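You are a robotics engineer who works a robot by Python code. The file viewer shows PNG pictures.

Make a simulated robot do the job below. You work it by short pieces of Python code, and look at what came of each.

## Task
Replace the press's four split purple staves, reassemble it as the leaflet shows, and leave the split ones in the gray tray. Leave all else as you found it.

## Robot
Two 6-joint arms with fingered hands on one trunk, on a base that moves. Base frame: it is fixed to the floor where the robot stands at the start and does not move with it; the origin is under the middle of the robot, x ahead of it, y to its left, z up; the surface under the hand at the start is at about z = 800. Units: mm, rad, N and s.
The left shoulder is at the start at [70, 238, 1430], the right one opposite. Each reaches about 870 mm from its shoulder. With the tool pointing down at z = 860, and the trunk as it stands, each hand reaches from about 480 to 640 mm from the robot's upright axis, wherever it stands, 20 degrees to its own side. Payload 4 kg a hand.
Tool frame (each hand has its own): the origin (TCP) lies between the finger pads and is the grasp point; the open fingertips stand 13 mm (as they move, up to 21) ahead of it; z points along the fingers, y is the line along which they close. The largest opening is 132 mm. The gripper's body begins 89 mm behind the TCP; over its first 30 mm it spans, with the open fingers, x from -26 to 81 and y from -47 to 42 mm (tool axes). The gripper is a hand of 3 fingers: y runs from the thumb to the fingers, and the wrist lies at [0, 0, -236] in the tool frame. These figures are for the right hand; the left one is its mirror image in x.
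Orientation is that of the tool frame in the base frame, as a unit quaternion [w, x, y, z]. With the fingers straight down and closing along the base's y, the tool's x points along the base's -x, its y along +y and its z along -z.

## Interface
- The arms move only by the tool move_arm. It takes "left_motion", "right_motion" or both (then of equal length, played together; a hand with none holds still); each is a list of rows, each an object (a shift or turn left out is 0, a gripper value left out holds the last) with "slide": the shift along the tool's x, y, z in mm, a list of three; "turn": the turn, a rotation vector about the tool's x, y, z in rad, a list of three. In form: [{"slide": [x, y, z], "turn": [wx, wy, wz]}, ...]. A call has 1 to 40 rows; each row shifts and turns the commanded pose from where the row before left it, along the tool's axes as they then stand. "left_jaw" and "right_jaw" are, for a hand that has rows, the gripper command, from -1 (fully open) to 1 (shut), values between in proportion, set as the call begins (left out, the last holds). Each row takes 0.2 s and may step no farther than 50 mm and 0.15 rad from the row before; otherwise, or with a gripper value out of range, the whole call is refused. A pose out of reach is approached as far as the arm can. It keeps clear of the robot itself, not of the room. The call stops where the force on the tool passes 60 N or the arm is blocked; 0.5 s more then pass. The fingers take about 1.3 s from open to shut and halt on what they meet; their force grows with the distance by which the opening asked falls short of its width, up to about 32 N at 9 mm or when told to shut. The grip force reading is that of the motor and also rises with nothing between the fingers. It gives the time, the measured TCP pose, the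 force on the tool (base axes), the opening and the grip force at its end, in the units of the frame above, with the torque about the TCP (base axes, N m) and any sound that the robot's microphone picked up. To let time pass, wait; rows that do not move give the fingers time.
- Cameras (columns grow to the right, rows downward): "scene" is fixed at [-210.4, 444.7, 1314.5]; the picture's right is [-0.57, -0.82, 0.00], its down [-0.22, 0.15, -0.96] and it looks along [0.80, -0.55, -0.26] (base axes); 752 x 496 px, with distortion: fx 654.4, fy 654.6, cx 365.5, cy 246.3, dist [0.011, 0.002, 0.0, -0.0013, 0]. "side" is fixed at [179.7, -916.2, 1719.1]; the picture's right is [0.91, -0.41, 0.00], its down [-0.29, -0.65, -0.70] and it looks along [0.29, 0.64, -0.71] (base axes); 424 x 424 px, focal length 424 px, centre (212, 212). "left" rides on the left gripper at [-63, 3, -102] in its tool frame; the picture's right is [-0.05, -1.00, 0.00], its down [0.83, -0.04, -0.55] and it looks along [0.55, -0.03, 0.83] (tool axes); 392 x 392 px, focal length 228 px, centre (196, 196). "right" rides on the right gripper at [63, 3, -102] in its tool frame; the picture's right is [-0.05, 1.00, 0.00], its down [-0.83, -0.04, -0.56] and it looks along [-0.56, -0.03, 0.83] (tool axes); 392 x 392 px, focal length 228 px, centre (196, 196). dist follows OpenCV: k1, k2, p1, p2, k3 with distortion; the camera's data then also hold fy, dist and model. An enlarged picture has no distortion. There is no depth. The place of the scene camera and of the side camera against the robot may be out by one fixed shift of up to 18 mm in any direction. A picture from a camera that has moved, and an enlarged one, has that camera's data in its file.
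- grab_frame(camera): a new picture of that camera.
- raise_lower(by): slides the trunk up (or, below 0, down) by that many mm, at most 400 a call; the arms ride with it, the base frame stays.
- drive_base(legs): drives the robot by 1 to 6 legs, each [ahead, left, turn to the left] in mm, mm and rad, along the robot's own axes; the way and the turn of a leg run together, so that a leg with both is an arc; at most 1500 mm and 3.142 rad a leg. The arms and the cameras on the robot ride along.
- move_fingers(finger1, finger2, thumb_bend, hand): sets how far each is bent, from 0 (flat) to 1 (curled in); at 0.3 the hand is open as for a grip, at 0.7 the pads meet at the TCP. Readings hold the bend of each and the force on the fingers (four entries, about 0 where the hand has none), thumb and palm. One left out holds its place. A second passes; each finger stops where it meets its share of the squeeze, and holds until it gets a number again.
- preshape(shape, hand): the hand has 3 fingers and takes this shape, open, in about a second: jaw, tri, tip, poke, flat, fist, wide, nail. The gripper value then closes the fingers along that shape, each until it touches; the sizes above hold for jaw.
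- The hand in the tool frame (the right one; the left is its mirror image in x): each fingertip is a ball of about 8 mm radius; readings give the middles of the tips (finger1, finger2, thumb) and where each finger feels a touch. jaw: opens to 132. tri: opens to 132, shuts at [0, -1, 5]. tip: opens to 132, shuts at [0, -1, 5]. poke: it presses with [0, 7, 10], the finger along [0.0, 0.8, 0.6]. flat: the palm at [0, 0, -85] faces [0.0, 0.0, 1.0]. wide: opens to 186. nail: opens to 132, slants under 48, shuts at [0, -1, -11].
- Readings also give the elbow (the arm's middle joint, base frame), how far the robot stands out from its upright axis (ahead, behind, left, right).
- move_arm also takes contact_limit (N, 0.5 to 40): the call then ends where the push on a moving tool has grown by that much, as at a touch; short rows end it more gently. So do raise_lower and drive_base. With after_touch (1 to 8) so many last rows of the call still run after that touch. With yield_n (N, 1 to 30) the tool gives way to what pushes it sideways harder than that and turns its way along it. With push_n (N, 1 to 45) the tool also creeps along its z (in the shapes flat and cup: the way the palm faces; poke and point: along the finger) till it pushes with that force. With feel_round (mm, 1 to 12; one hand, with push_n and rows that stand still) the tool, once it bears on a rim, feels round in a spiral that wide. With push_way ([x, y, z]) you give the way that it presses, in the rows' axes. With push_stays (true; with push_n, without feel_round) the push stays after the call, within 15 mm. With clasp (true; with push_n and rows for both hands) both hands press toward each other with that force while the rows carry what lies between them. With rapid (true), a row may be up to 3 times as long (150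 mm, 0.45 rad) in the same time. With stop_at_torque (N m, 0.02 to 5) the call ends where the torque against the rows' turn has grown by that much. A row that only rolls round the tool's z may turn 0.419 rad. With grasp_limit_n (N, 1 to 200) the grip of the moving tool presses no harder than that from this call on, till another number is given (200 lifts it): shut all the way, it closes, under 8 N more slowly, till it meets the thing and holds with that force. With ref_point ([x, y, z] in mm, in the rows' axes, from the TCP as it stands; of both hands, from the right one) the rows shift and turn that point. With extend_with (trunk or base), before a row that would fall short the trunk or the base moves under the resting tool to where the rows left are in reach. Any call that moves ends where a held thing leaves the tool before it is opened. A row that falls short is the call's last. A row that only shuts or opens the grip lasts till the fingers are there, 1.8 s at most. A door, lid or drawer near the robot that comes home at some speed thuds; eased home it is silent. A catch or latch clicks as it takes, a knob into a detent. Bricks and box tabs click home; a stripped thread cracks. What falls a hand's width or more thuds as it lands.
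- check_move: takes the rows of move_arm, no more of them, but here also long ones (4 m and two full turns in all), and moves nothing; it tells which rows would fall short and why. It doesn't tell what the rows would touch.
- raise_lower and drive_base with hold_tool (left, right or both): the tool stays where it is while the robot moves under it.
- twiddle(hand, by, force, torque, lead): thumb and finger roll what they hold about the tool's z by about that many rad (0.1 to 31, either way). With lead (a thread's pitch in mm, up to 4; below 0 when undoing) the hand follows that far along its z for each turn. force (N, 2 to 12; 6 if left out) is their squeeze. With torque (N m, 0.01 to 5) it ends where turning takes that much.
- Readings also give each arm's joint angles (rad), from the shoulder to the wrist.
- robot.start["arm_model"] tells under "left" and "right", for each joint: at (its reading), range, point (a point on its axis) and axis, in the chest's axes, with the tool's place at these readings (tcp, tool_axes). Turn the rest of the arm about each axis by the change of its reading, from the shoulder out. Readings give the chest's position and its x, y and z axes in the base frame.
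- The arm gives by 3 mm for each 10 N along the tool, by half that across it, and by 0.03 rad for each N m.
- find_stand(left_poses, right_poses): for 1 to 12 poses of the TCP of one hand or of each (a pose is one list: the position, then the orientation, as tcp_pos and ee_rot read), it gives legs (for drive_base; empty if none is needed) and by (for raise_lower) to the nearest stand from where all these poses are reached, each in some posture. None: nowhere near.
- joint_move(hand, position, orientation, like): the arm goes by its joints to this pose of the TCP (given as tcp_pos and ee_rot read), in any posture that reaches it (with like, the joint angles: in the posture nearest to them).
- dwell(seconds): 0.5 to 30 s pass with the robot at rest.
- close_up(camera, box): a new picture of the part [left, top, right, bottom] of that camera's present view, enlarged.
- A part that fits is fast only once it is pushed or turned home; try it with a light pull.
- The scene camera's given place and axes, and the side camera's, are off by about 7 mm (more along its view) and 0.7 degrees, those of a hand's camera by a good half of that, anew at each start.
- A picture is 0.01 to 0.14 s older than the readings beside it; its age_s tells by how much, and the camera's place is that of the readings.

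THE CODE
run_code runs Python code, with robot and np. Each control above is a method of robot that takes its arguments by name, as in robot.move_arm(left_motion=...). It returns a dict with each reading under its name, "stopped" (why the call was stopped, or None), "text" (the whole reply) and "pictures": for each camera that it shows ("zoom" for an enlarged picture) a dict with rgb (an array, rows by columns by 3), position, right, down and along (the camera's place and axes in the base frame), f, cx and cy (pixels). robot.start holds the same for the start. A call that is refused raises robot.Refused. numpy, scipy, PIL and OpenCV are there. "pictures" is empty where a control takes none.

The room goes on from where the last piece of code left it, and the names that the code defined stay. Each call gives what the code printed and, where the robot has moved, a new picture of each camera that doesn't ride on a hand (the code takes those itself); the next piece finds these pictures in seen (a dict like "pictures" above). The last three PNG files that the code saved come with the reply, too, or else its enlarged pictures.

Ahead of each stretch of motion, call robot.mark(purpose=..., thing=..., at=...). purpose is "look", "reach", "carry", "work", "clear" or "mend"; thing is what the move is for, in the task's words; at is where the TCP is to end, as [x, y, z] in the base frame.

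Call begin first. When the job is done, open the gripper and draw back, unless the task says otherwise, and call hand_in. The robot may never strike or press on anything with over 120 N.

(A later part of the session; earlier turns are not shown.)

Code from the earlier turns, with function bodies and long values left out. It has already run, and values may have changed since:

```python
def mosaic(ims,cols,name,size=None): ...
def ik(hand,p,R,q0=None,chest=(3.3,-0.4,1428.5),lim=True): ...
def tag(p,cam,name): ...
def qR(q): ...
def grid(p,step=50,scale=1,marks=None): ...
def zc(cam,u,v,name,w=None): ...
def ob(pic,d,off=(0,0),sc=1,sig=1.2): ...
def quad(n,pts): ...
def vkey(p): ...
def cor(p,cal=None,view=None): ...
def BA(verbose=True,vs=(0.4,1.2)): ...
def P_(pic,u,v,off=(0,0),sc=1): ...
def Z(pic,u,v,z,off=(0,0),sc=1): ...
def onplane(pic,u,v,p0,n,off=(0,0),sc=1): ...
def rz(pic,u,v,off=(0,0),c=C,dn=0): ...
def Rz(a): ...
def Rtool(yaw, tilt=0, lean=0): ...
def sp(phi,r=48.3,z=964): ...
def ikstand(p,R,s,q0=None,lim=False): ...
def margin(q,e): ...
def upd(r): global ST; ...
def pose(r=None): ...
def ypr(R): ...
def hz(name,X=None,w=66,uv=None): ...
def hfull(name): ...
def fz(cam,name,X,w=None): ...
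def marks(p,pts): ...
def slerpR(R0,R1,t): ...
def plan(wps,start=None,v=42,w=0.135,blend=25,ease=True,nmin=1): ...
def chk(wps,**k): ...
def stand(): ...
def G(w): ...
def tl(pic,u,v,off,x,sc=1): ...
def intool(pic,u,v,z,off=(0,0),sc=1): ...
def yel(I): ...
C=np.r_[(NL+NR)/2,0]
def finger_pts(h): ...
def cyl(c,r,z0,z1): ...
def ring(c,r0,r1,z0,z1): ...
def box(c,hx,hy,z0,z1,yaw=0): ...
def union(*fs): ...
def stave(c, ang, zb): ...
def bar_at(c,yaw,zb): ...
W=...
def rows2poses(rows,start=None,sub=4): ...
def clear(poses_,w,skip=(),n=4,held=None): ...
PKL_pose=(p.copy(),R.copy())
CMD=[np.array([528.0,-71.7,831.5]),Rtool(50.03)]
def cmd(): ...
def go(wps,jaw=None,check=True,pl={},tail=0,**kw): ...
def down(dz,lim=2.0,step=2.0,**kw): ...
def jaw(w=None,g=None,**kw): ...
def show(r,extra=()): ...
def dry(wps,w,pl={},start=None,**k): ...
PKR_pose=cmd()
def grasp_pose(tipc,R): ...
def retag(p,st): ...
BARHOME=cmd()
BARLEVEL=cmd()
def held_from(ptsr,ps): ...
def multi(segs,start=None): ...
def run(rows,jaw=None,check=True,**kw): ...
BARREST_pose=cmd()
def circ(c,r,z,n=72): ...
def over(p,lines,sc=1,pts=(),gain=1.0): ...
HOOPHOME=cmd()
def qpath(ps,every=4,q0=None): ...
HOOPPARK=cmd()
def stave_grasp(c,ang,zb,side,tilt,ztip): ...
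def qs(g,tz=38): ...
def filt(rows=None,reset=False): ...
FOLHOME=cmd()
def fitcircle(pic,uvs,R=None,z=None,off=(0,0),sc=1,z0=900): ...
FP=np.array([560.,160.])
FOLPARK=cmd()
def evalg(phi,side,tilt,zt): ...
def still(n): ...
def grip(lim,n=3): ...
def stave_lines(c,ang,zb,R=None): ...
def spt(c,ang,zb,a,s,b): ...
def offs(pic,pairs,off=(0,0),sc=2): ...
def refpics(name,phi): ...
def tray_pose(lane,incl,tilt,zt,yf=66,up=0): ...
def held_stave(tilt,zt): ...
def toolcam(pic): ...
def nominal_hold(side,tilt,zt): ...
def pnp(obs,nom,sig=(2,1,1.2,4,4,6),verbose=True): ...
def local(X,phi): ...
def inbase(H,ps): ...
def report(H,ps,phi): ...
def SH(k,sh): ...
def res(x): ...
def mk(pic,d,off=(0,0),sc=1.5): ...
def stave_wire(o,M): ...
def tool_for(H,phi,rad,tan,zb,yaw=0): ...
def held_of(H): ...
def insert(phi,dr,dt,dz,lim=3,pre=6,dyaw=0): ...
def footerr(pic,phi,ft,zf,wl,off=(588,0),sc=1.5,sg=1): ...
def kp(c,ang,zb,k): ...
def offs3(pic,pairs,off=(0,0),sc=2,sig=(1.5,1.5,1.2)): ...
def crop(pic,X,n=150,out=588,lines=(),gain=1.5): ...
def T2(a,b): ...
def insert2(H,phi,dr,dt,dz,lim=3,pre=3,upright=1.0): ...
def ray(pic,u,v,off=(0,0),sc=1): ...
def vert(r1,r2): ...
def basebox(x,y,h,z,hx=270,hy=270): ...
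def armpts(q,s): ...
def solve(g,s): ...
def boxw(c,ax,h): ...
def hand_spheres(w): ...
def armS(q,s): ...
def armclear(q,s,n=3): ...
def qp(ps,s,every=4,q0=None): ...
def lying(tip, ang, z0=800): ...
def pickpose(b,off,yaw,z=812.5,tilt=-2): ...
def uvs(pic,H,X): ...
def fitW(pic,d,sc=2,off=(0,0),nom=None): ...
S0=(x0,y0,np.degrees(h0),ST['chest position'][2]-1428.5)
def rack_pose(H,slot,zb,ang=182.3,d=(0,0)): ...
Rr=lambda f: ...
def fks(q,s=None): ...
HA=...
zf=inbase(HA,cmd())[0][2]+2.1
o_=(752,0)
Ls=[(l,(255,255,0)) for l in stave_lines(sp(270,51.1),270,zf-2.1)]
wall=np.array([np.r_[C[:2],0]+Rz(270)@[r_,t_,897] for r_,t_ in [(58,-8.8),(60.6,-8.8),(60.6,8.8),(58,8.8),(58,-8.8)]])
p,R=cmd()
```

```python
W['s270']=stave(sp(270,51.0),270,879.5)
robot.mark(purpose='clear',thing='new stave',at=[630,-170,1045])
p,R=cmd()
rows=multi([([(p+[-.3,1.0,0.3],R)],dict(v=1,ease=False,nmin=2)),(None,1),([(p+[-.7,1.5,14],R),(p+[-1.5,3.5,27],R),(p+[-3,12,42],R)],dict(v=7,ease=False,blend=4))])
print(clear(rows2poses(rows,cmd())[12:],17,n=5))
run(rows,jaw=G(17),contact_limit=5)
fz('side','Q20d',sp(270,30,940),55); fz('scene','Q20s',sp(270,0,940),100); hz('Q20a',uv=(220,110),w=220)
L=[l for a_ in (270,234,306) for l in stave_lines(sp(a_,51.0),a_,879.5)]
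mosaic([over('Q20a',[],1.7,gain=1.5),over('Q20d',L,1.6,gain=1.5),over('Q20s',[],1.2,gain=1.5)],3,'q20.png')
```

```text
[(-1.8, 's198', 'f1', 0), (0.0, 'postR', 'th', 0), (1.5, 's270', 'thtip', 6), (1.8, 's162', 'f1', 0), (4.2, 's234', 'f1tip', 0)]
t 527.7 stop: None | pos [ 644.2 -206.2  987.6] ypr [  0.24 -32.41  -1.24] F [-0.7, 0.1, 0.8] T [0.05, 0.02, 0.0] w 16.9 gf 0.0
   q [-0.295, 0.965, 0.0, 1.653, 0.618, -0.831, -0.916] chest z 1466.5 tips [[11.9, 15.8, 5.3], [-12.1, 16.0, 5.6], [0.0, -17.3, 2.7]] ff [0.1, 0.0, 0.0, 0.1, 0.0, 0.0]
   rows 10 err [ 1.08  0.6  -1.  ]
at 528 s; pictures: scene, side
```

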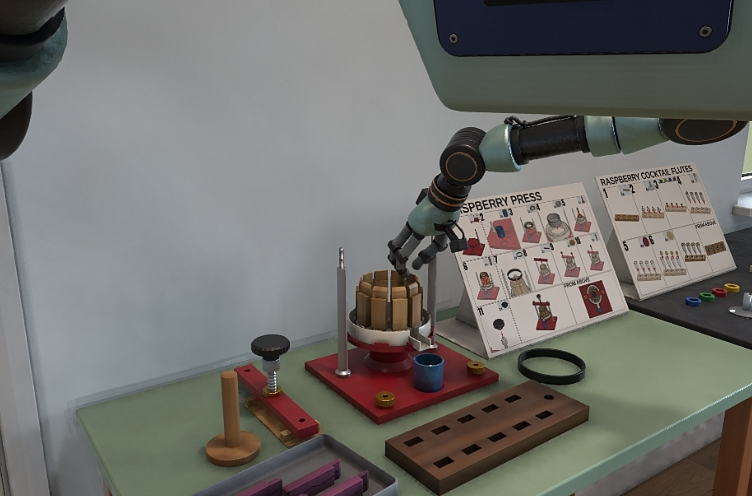

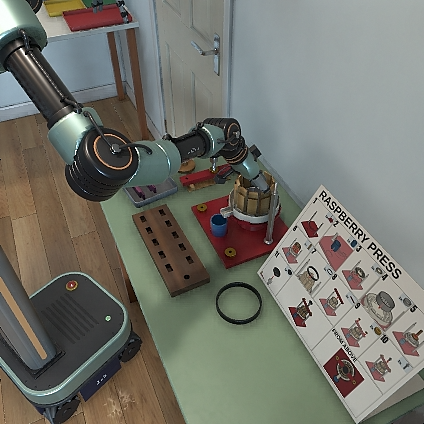

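View /workdir/runs/start0/q20.png

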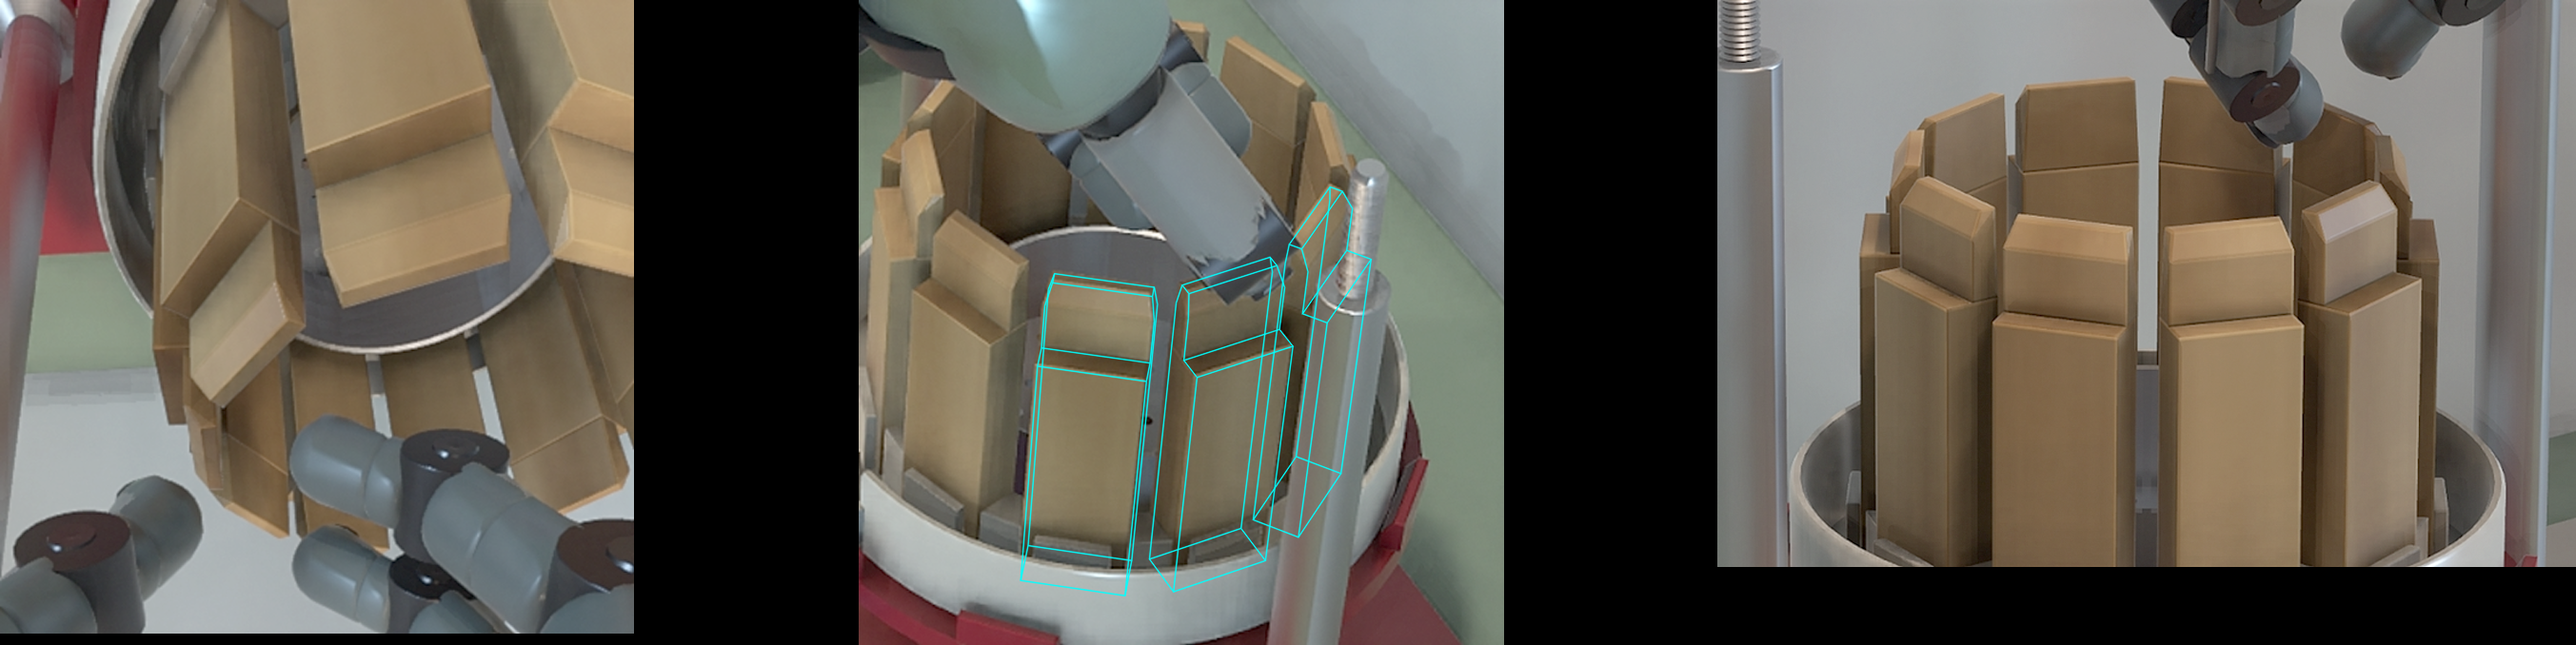

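```python
fz('side','Q21d',sp(216,42,905),16)
zc('scene',530,262,'LF1',190); zc('scene',500,300,'LF2',100)
mosaic([over('Q21d',[],1.6,gain=1.8),crop('N198d',sp(216,42,905),n=130,out=678,gain=1.8),over('LF1',[],1.4,gain=1.2),over('LF2',[],1.4,gain=1.2)],2,'q21.png')
print(FOLPARK,FOLHOME,HOOPPARK,HOOPHOME,BARREST_pose,BARHOME,BARLEVEL,PKL_pose,PKR_pose,sep='\n')
```

```text
(array([560.58, 161.67, 911.2 ]), array([[ 0.,  1., -0.],
       [ 1., -0., -0.],
       [-0., -0., -1.]]))
(array([ 647.61, -167.79,  993.09]), array([[-0.,  1.,  0.],
       [ 1.,  0., -0.],
       [-0.,  0., -1.]]))
(array([ 485.16, -400.3 ,  812.7 ]), array([[-0.,  1.,  0.],
       [ 1.,  0., -0.],
       [-0.,  0., -1.]]))
(array([ 647.87, -166.71,  964.07]), array([[-0.,  1., -0.],
       [ 1.,  0., -0.],
       [-0., -0., -1.]]))
(array([619.59,  68.22, 828.19]), array([[-0.84,  0.  ,  0.55],
       [ 0.  ,  1.  ,  0.  ],
       [-0.55,  0.  , -0.84]]))
(array([ 648.49, -156.58, 1018.4 ]), array([[ 0.  ,  1.  ,  0.  ],
       [ 0.85, -0.  , -0.53],
       [-0.53,  0.  , -0.85]]))
(array([ 648.6 , -156.56, 1030.06]), array([[ 0.  ,  1.  , -0.  ],
       [ 0.84, -0.  , -0.55],
       [-0.55, -0.  , -0.84]]))
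(array([528.1, -70.4, 831.5]), array([[-0.64, -0.77,  0.  ],
       [-0.77,  0.64,  0.  ],
       [-0.  ,  0.  , -1.  ]]))
(array([ 529.11, -262.27,  829.9 ]), array([[-0.98, -0.17,  0.  ],
       [-0.17,  0.98,  0.  ],
       [-0.  ,  0.  , -1.  ]]))
at 528 s; pictures: none, as the robot has not moved
```

View /workdir/runs/start0/q21.png

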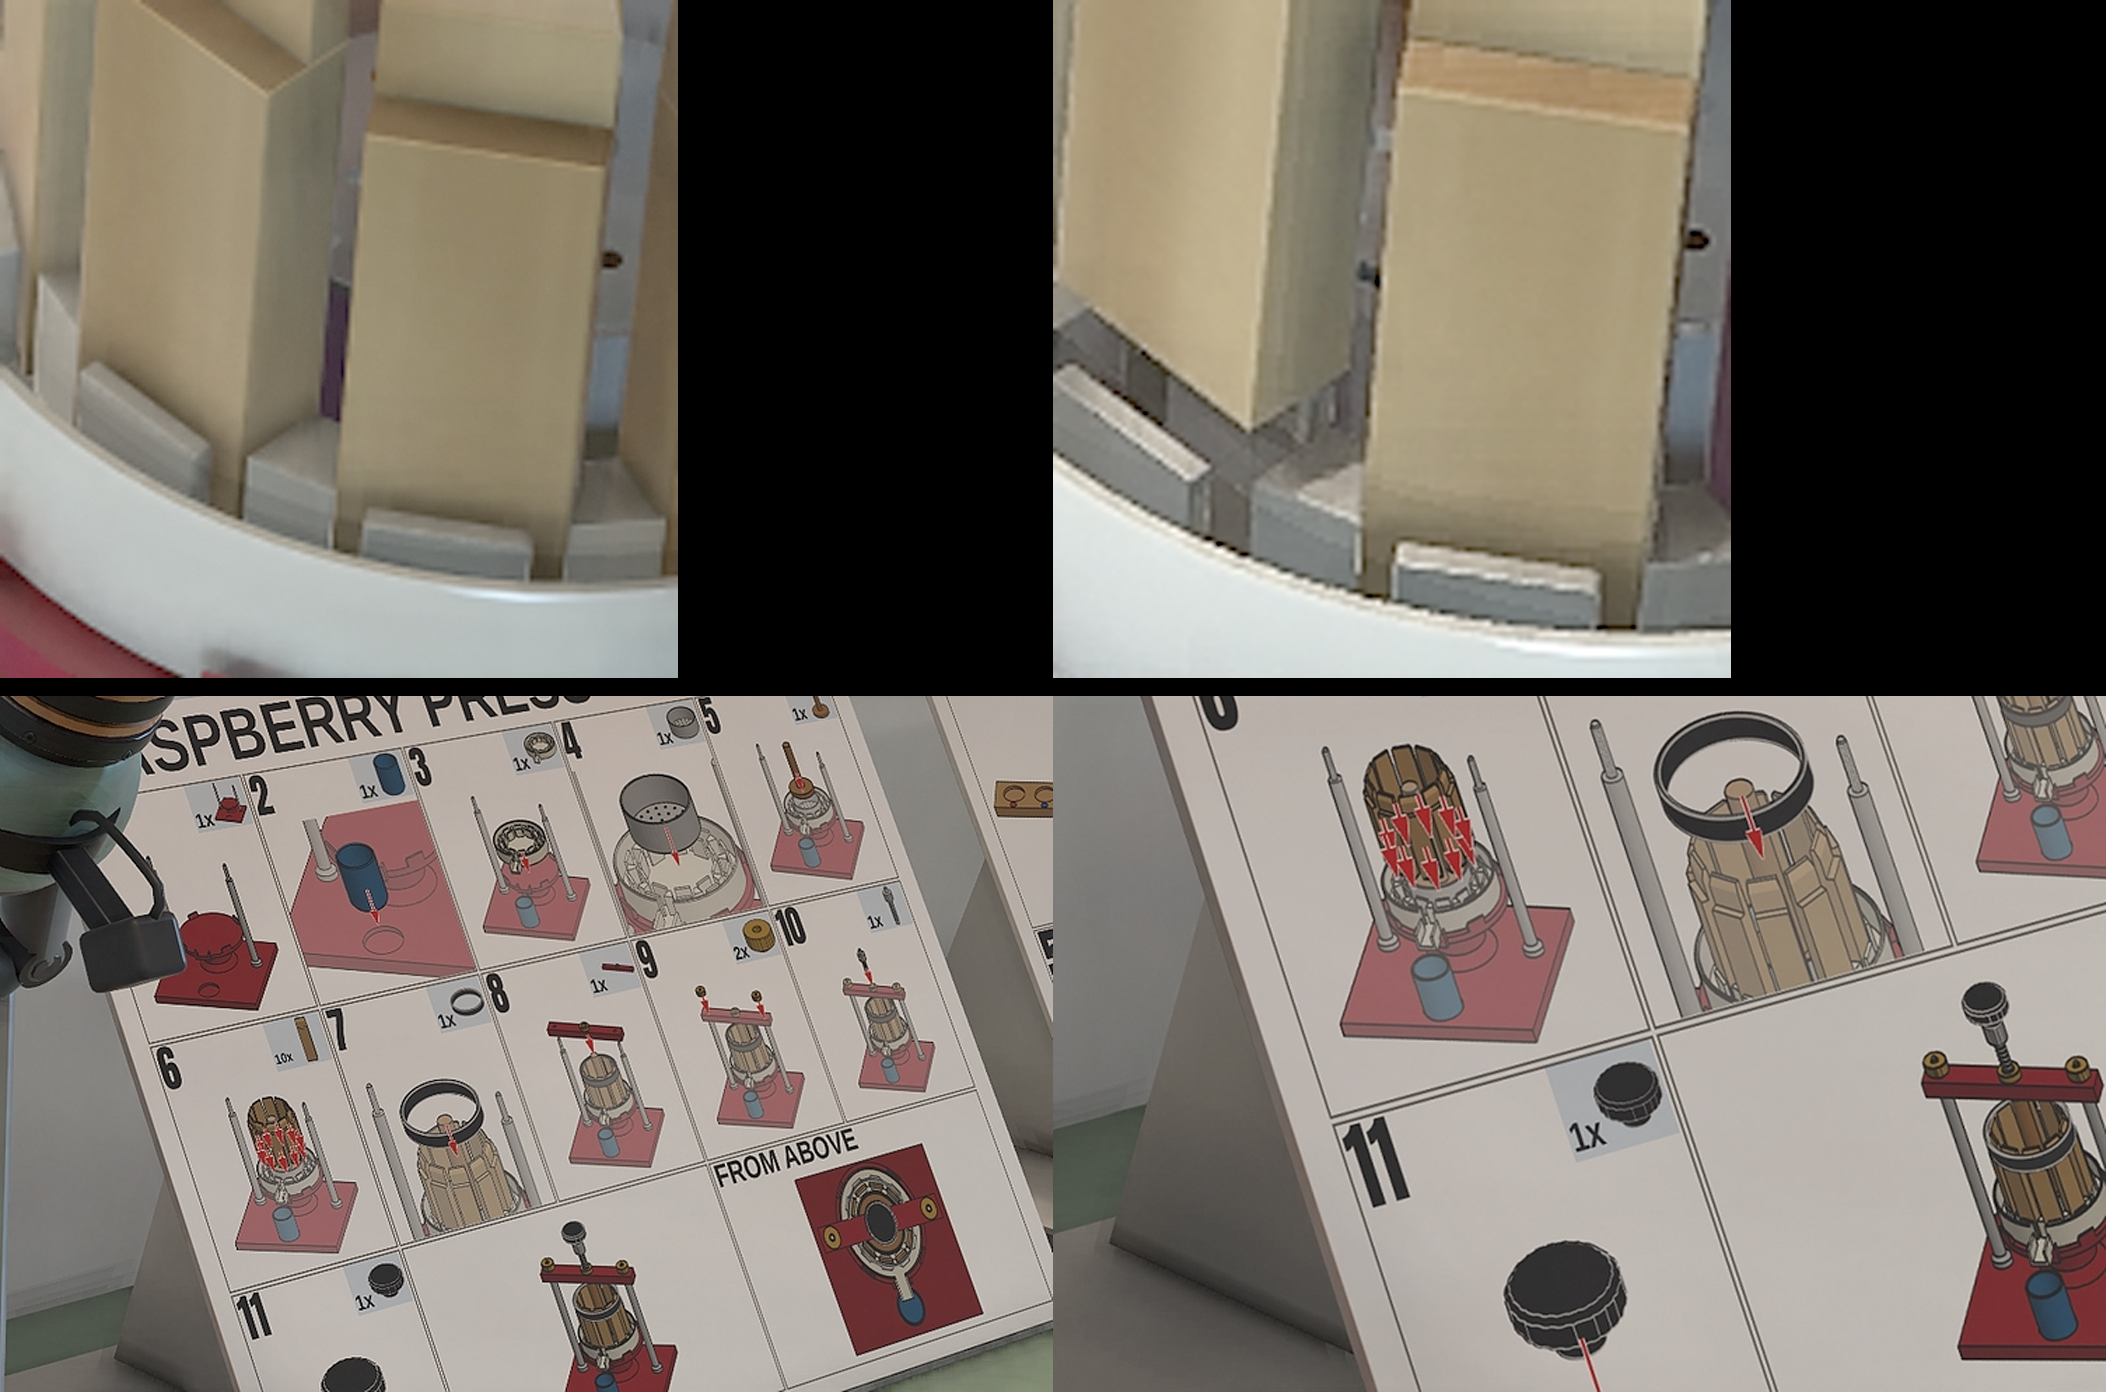

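```python
fp=FOLPARK[0]; Rv=Rtool(-90)
wps=[(np.array([625,-180,1025.]),Rtool(-8,-30)),(np.array([570,-110,1040.]),Rtool(-35,-18)),(np.array([548,0,1025.]),Rtool(-65,-6)),(np.array([555,130,985.]),Rv),(fp+[0,0,34],Rv)]
rows=dry(wps,35,pl=dict(v=42,w=.13,blend=25),n=5); print(qp(rows2poses(rows,cmd()),S0,8))
t=robot.check_move(right_motion=rows)['text']; print(t[:300])
print(clear(rows2poses(rows,cmd())[:8],24,n=3))
```

```text
16 rows [(4.4, 'postR', 'th', 0), (11.0, 's270', 'thtip', 0), (17.8, 'fol', 'f1tip', 64), (18.6, 's234', 'thtip', 1), (20.7, 's198', 'f1', 0)]
[[ 643.43 -206.63  988.31   -0.28    0.96    0.      1.63    0.63   -0.83   -0.95    0.    156.7 ]
 [ 624.02 -179.05 1022.32   -0.25    0.95    0.      1.81    0.52   -1.11   -0.68    0.    205.8 ]
 [ 596.64 -143.9  1032.74   -0.12    0.78    0.      1.89    0.42   -1.46   -0.53    0.    214.2 ]
 [ 570.91 -107.83 1038.9    -0.      0.59    0.      1.91    0.32   -1.73   -0.39    0.    223.1 ]
 [ 559.79  -58.96 1033.04    0.11    0.4     0.      1.84    0.2    -1.88   -0.24    0.    217.8 ]
 [ 550.     -8.79 1026.03    0.2     0.25    0.      1.76    0.14   -1.95   -0.04    0.    214.4 ]
 [ 551.26   60.55 1006.36    0.29    0.08    0.      1.61    0.02   -1.9     0.19    0.    213.8 ]
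 [ 555.99  133.59  977.68    0.38   -0.06    0.      1.38   -0.06   -1.77    0.44    0.    225.6 ]
 [ 560.57  161.66  945.19    0.44   -0.1     0.      1.19   -0.09   -1.64    0.47    0.    220.3 ]]
every row is in reach
right fingertips at the last pose, as now bent (base frame): [[577.0, 174.0, 941.0], [577.0, 150.0, 941.0], [544.0, 162.0, 942.0]]
[(7.5, 's270', 'thtip', 0), (8.0, 'postR', 'th', 0), (15.8, 's234', 'f1tip', 0)]
at 528 s; pictures: scene, side
```

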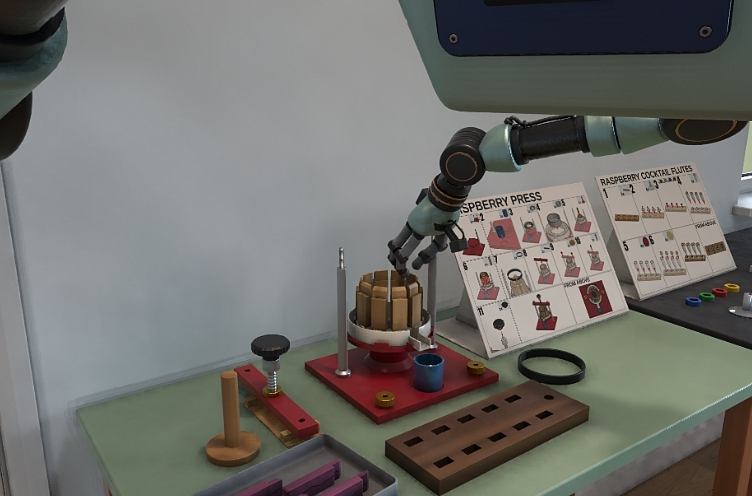

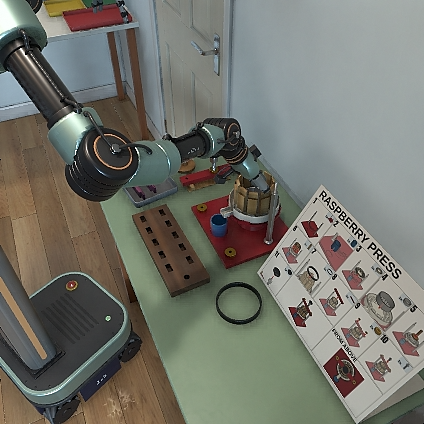

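```python
robot.mark(purpose='reach',thing='follower',at=list(map(float,fp)))
run(rows,jaw=G(35))
hz('R1a',np.r_[fp[:2],900],130); fz('scene','R1s',np.r_[fp[:2],900],125); fz('side','R1d',np.r_[fp[:2],890],60)
print(FP)
L=[circ(fp,9,917),circ(fp,37.5,812),circ(fp,37.5,801)]
mosaic([over('R1a',L,1.7,gain=1.4),over('R1s',L,1.2,gain=1.4),over('R1d',L,1.5,gain=1.4)],3,'r1.png')
```

```text
t 531.4 stop: None | pos [560.5 161.2 945.6] ypr [-90.32  -0.08   0.08] F [-0.8, 0.1, 0.5] T [0.0, 0.01, 0.02] w 34.0 gf 0.0
   q [0.424, -0.119, 0.0, 1.223, -0.11, -1.649, 0.476] chest z 1465.5 tips [[12.3, 24.7, 5.3], [-12.3, 25.3, 4.3], [0.3, -26.5, 4.0]] ff [0.0, 0.1, 0.0, 0.0, 0.1, 0.1]
   rows 16 err [-0.07 -0.46  0.41]
[560. 160.]
at 531 s; pictures: scene, side
```

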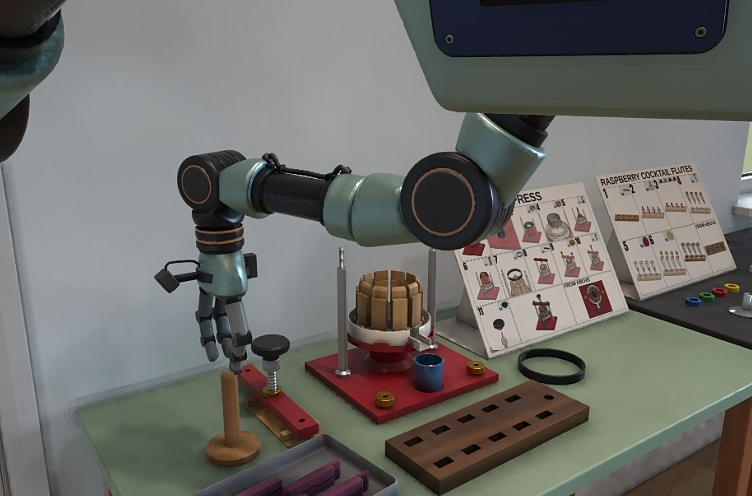

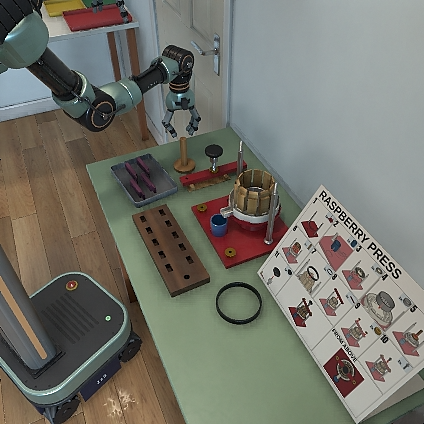

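View /workdir/runs/start0/r1.png

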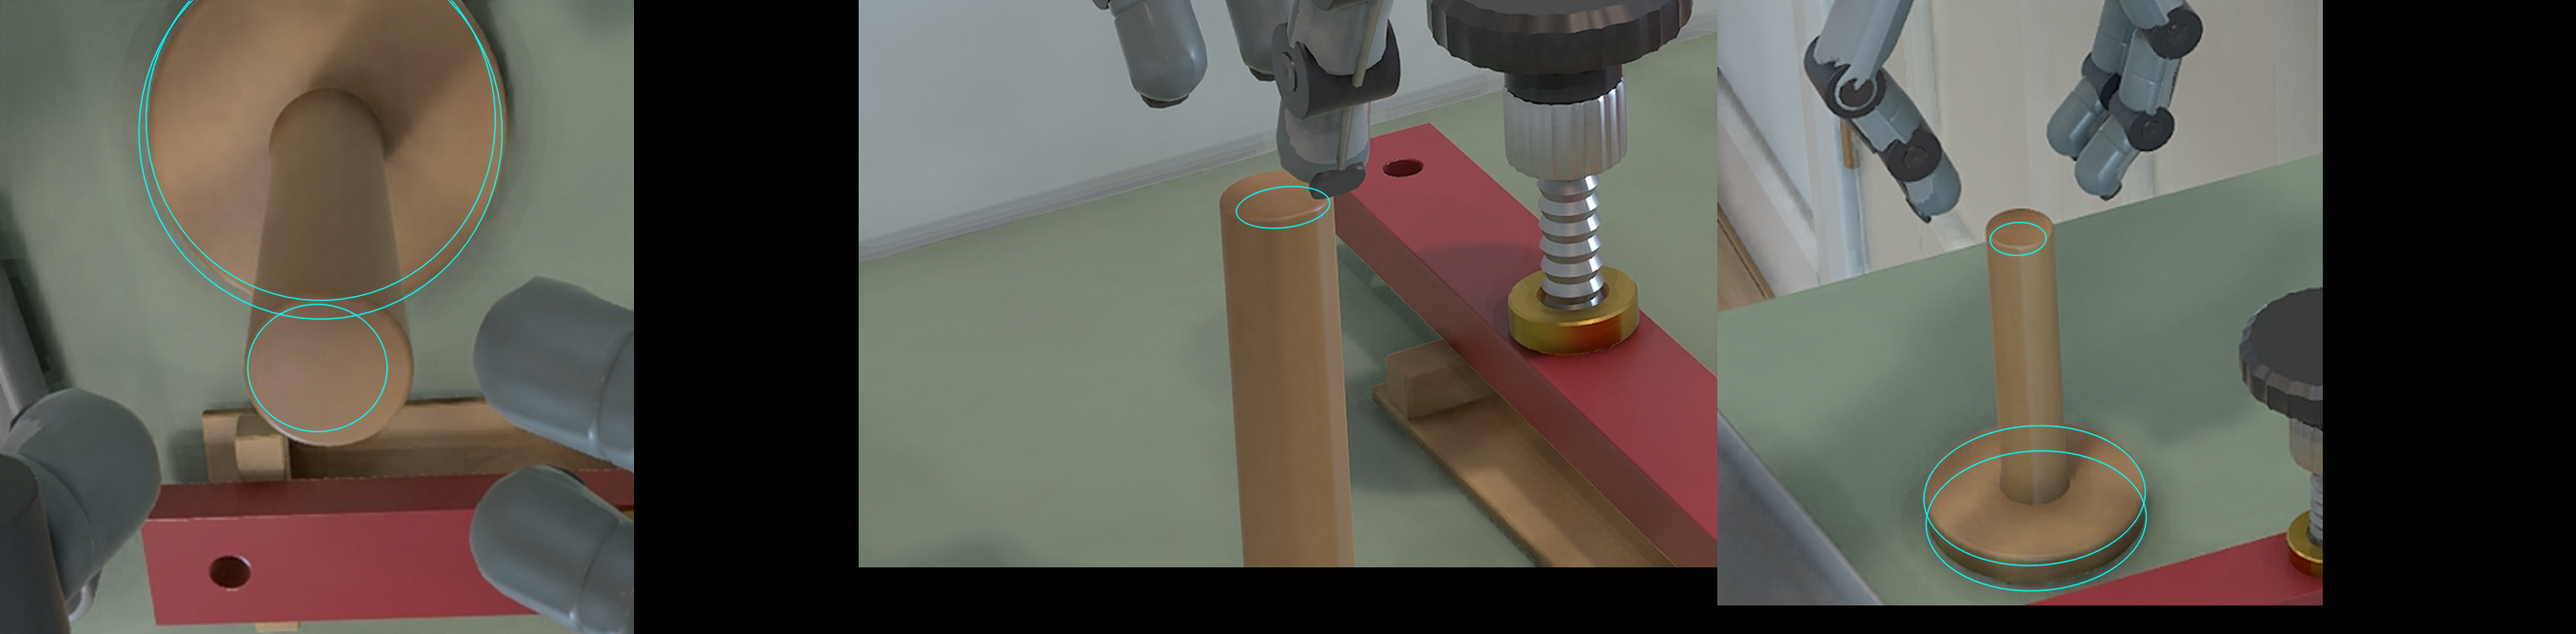

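```python
go([(fp+[0.3,0.2,-1],Rv)],pl=dict(v=14))
grip(14,3)
hz('R2a',uv=(196,140),w=260)
robot.mark(purpose='carry',thing='follower',at=list(map(float,FOLHOME[0])))
W.pop('fol',None)
p,R=cmd()
heldF=held_from([[p[0]+.8+32*np.cos(a),p[1]+32*np.sin(a),806.5,5.6] for a in np.linspace(0,6.28,24)]+[[p[0]+.8,p[1],z,10.5] for z in np.arange(812,900,8)],(p,R))
fh=FOLHOME[0]
wps=[(p+[-2,-6,40],Rv),(np.array([552,90,992.]),Rv),(np.array([553,-20,1052.]),Rv),(np.array([575,-110,1092.]),Rv),(np.r_[fh[:2],1094],Rv)]
rows=dry(wps,21,pl=dict(v=36,blend=25),held=heldF,n=5); print(qp(rows2poses(rows,cmd()),S0,8))
print(robot.check_move(right_motion=rows)['text'][:300])
mosaic([over('R2a',[circ(p+[.8,0,0],10.5,918.5),circ(p+[.8,0,0],37.5,811)],2,gain=1.4)],1,'r2.png')
```

```text
t 532.4 stop: None | pos [561.6 163.3 911.3] ypr [-90.    -0.16   0.16] F [-0.6, 0.0, -0.2] T [0.01, 0.02, 0.0] w 34.0 gf 0.1
   q [0.436, -0.11, 0.0, 1.094, -0.101, -1.532, 0.487] chest z 1465.5 tips [[12.3, 24.7, 5.3], [-12.3, 25.3, 4.3], [0.3, -26.5, 4.0]] ff [0.1, 0.0, 0.0, 0.0, 0.0, 0.1]
   rows 4 err [0.72 1.43 1.1 ]
t 534.3 stop: None | pos [561.9 163.1 911.1] ypr [-90.    -0.16   0.16] F [-0.8, -0.2, -0.1] T [-0.01, 0.01, 0.0] w 13.5 gf 9.4
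   q [0.438, -0.11, 0.0, 1.091, -0.099, -1.531, 0.487] chest z 1465.5 tips [[12.3, 13.8, 5.8], [-12.0, 13.9, 5.0], [-0.3, -16.4, 3.2]] ff [4.1, 4.5, 0.1, 0.0, 8.3, 0.0]
    right_mean force : [-0.03, -0.01, -0.08]
    right_touch : [[6.7, 9.6, 4.8], [-6.8, 9.7, 4.8], [-0.2, -8.9, 4.1]]
14 rows [(0.6, 'table', 'held', 0), (8.8, 's126', 'held', 42), (8.9, 'bar', 'held', 19), (9.7, 's162', 'held', 42), (12.4, 's90', 'held', 46)]
[[ 561.47  162.76  910.87    0.46   -0.1     0.      1.06   -0.09   -1.52    0.48    0.    198.7 ]
 [ 558.5   147.27  954.25    0.41   -0.08    0.      1.27   -0.08   -1.68    0.46    0.    221.1 ]
 [ 552.63   89.17  992.09    0.32    0.04    0.      1.52    0.04   -1.84    0.43    0.    208.4 ]
 [ 552.56   28.08 1025.78    0.26    0.22    0.      1.68    0.23   -1.95    0.46    0.    209.6 ]
 [ 556.54  -33.57 1057.94    0.22    0.46    0.      1.78    0.49   -1.98    0.54    0.    223.2 ]
 [ 572.13  -95.74 1085.41    0.19    0.72    0.      1.77    0.76   -1.91    0.57    0.    206.9 ]
 [ 618.95 -144.98 1093.21    0.29    0.8     0.      1.55    0.79   -1.86    0.42    0.    163.  ]
 [ 647.61 -167.79 1094.      0.39    0.79    0.      1.4     0.75   -1.84    0.31    0.    137.2 ]]
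every row is in reach
right fingertips at the last pose, as now bent (base frame): [[661.0, -156.0, 1088.0], [662.0, -180.0, 1088.0], [632.0, -168.0, 1089.0]]
at 534 s; pictures: scene, side, r2.png
```

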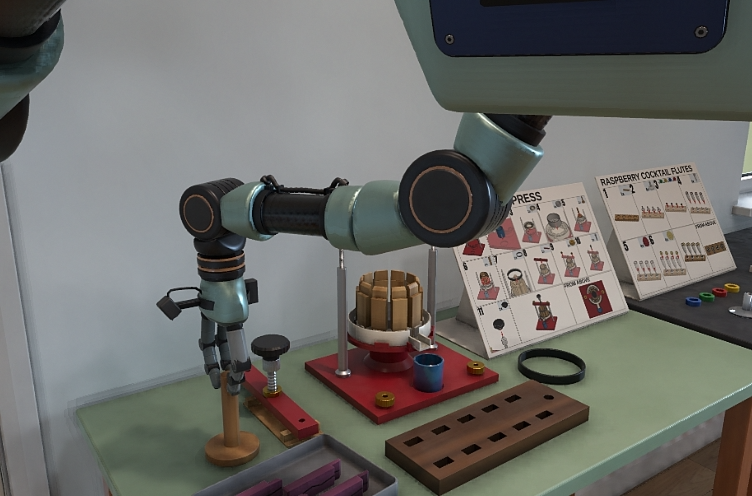

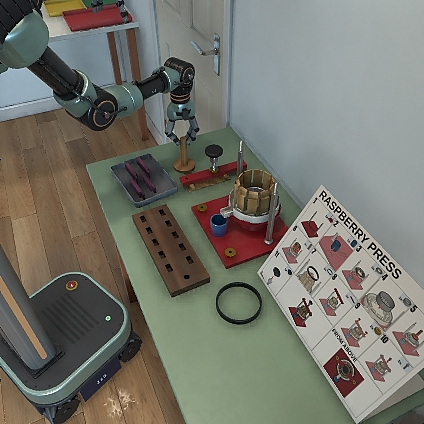

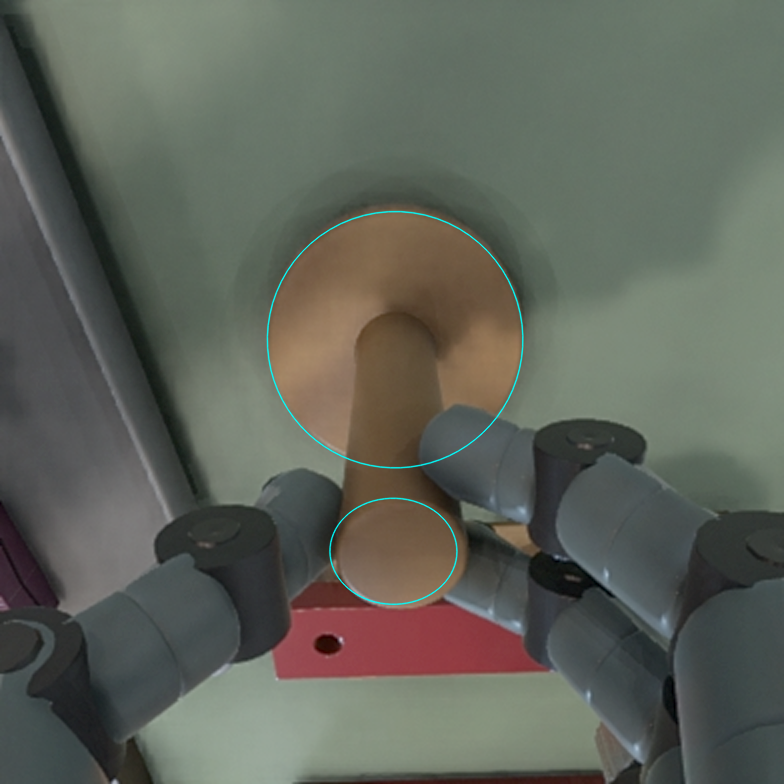

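```python
wps=[(p+[-3,-4,40],Rv),(np.array([544,90,996.]),Rv),(np.array([545,-20,1056.]),Rv),(np.array([568,-112,1096.]),Rv),(np.r_[fh[:2],1096],Rv)]
rows=dry(wps,21,pl=dict(v=36,blend=25),held=heldF,n=5)
run(rows)
hz('R3a',uv=(196,130),w=230); X=np.r_[C[:2],985]
fz('scene','R3s',X,125); fz('side','R3d',X,66)
p,R=pose(); zb=p[2]-110
L=[circ(p+[1,0,0],37.5,zb+11),circ(p+[1,0,0],37.5,zb+1),(circ(C,45.3,969.5),(255,255,0))]
mosaic([over('R3a',L,1.8,gain=1.4),over('R3s',L,1.2,gain=1.4),over('R3d',L,1.6,gain=1.4)],3,'r3.png')
```

```text
14 rows [(0.6, 'table', 'held', 0), (13.3, 's126', 'held', 42), (13.4, 's162', 'held', 42), (15.4, 's198', 'held', 48), (15.4, 's90', 'held', 49)]
t 538.1 stop: None | pos [ 648.3 -168.4 1095.2] ypr [-89.84   0.24  -0.08] F [0.5, -0.1, -0.4] T [0.03, 0.02, 0.0] w 14.0 gf 14.0
   q [0.367, 0.805, 0.0, 1.438, 0.777, -1.838, 0.332] chest z 1465.8 tips [[12.3, 13.8, 5.8], [-12.0, 13.9, 5.0], [0.6, -14.0, 3.2]] ff [6.4, 7.2, 0.0, 0.0, 11.2, 0.0]
    right_touch : [[8.3, 9.0, 4.7], [-8.2, 10.1, 5.4], [0.9, -9.4, 3.7]]
   rows 14 err [ 0.69 -0.61 -0.8 ]
at 538 s; pictures: scene, side
```

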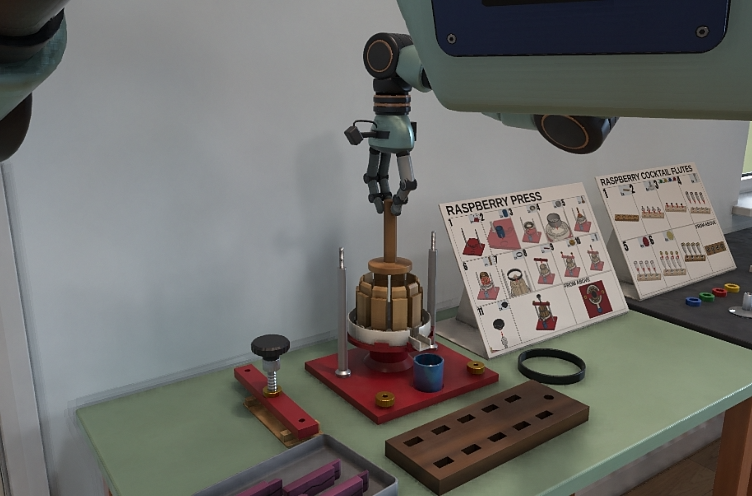

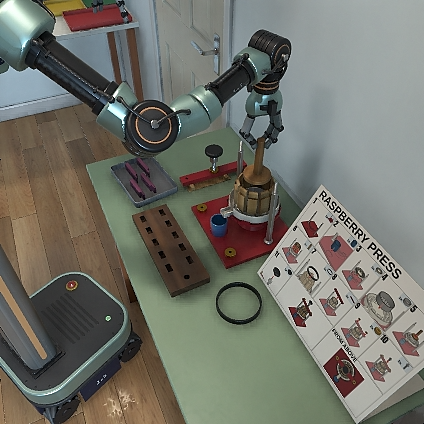

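View /workdir/runs/start0/r3.png

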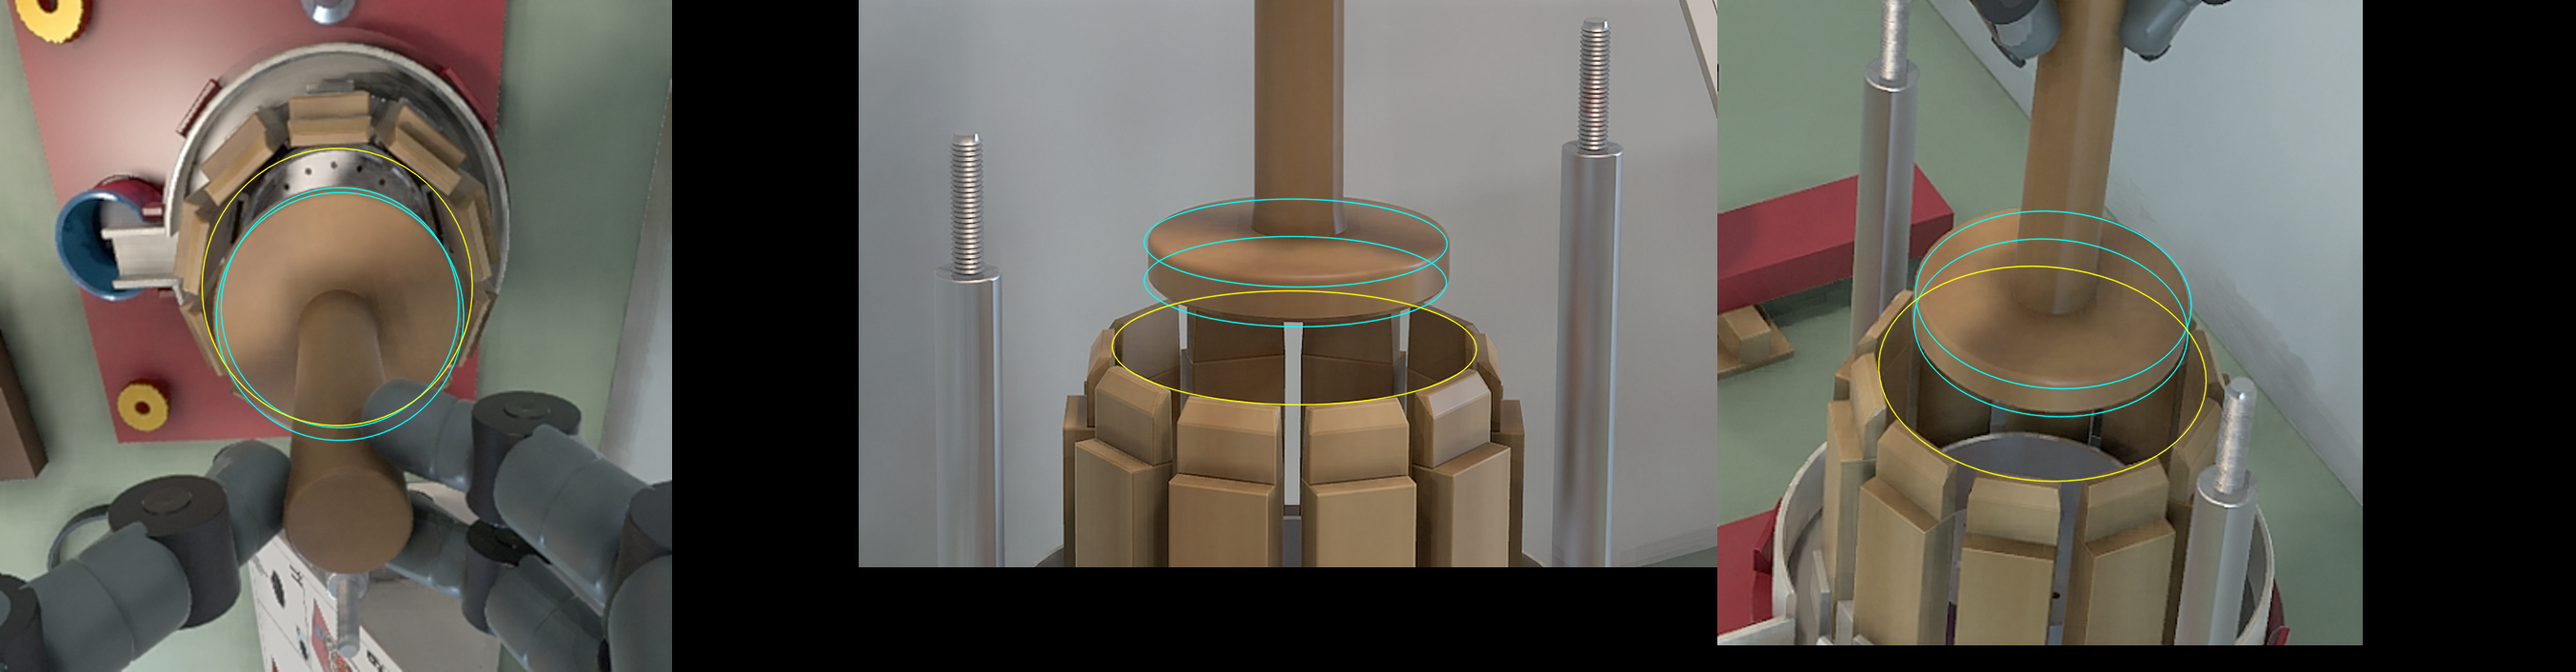

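```python
go([(np.array([647.7,-167.2,1026.]),Rv)],pl=dict(v=16))
hz('R4a',np.r_[C[:2],915],130); X=np.r_[C[:2],930]
fz('side','R4d',X,50); fz('scene','R4s',np.r_[C[:2],990],100)
p,R=pose(); zb=p[2]-110; print(cmd()[0])
L=[circ(p+[.5,0,0],37.5,zb+11),(circ(C,39.3,912),(255,255,0))]
mosaic([over('R4a',[],2,gain=1.6),over('R4a',L,2,gain=1.6),over('R4d',L,1.85,gain=1.6)],3,'r4.png')
```

```text
t 539.6 stop: None | pos [ 647.4 -167.5 1025.3] ypr [-89.84   0.08  -0.24] F [-0.6, 0.6, -1.0] T [0.01, -0.03, 0.02] w 14.0 gf 14.8
   q [0.321, 0.716, 0.0, 1.323, 0.677, -1.695, 0.269] chest z 1465.8 tips [[12.3, 13.8, 5.8], [-12.0, 13.9, 5.0], [0.6, -14.0, 3.2]] ff [6.4, 7.2, 0.0, 0.1, 11.3, 0.0]
    right_touch : [[7.8, 8.8, 5.1], [-8.0, 10.0, 5.7], [0.3, -9.2, 4.4]]
   rows 6 err [-0.3 -0.3 -0.7]
[ 647.55 -167.35 1025.65]
at 540 s; pictures: scene, side
```

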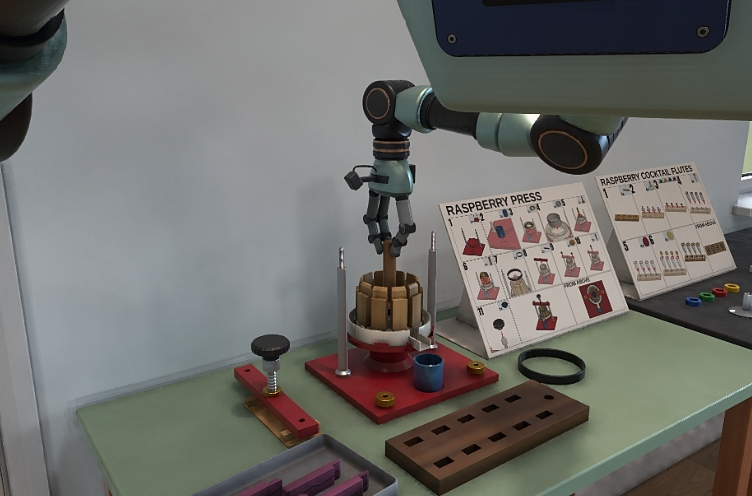

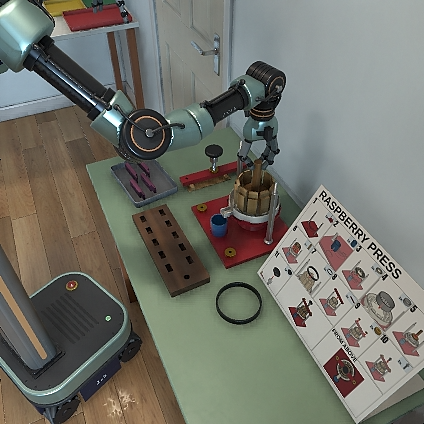

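View /workdir/runs/start0/r4.png

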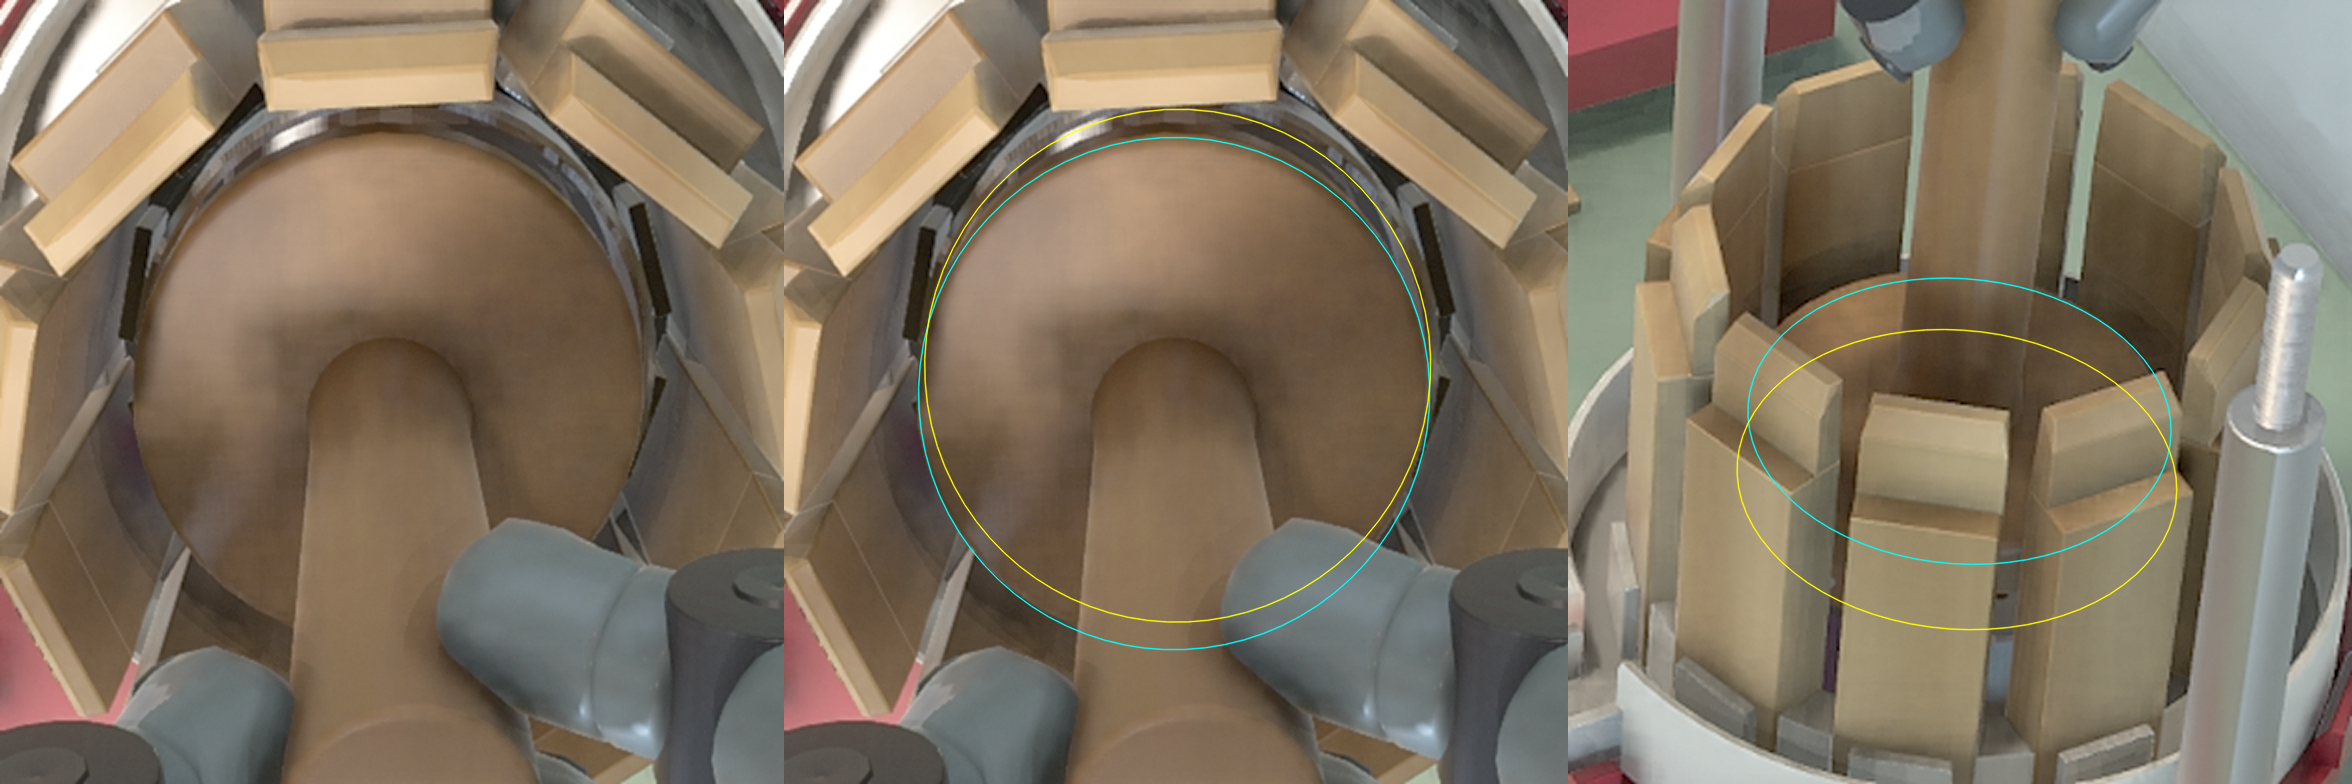

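```python
p,R=cmd(); p2=p+[.6,-.4,0]
rows=multi([([(p2+[0,0,-3],R)],dict(v=3,ease=False)),([(p2+[0,0,-27],R)],dict(v=4.5,ease=False)),([(p2+[0,0,-37],R)],dict(v=2,ease=False))])
r=upd(robot.move_arm(right_motion=rows,contact_limit=3)); show(r)
if r['stopped']: CMD[0]=np.r_[p2[:2],pose()[0][2]]; filt()
else: filt(rows)
hz('R5a',np.r_[C[:2],900],150); fz('scene','R5s',np.r_[C[:2],985],100)
mosaic([over('R5a',[],2,gain=1.6),over('R5s',[circ(C,10.5,1000.5)],1.3,gain=1.4),over('F1s',[],1.3,gain=1.4)],3,'r5.png')
```

```text
t 542.9 stop: stopped in row 13 (right hand): the force on the tool changed by as much as was asked; the commanded pose now lies on the row's line, as far along as the tool got | pos [ 647.4 -166.   991.4] ypr [-89.84   0.08  -0.41] F [0.0, 0.1, 0.8] T [0.04, -0.04, 0.04] w 14.6 gf 13.6
   q [0.319, 0.67, 0.0, 1.236, 0.628, -1.616, 0.227] chest z 1465.8 tips [[12.3, 13.8, 5.8], [-12.4, 12.6, 4.1], [0.6, -14.0, 3.2]] ff [6.8, 7.9, 0.1, 0.0, 12.2, 0.1]
    right_touch : [[8.1, 8.8, 4.4], [-8.0, 10.2, 4.4], [-0.3, -9.3, 3.1]]
at 543 s; pictures: scene, side
```

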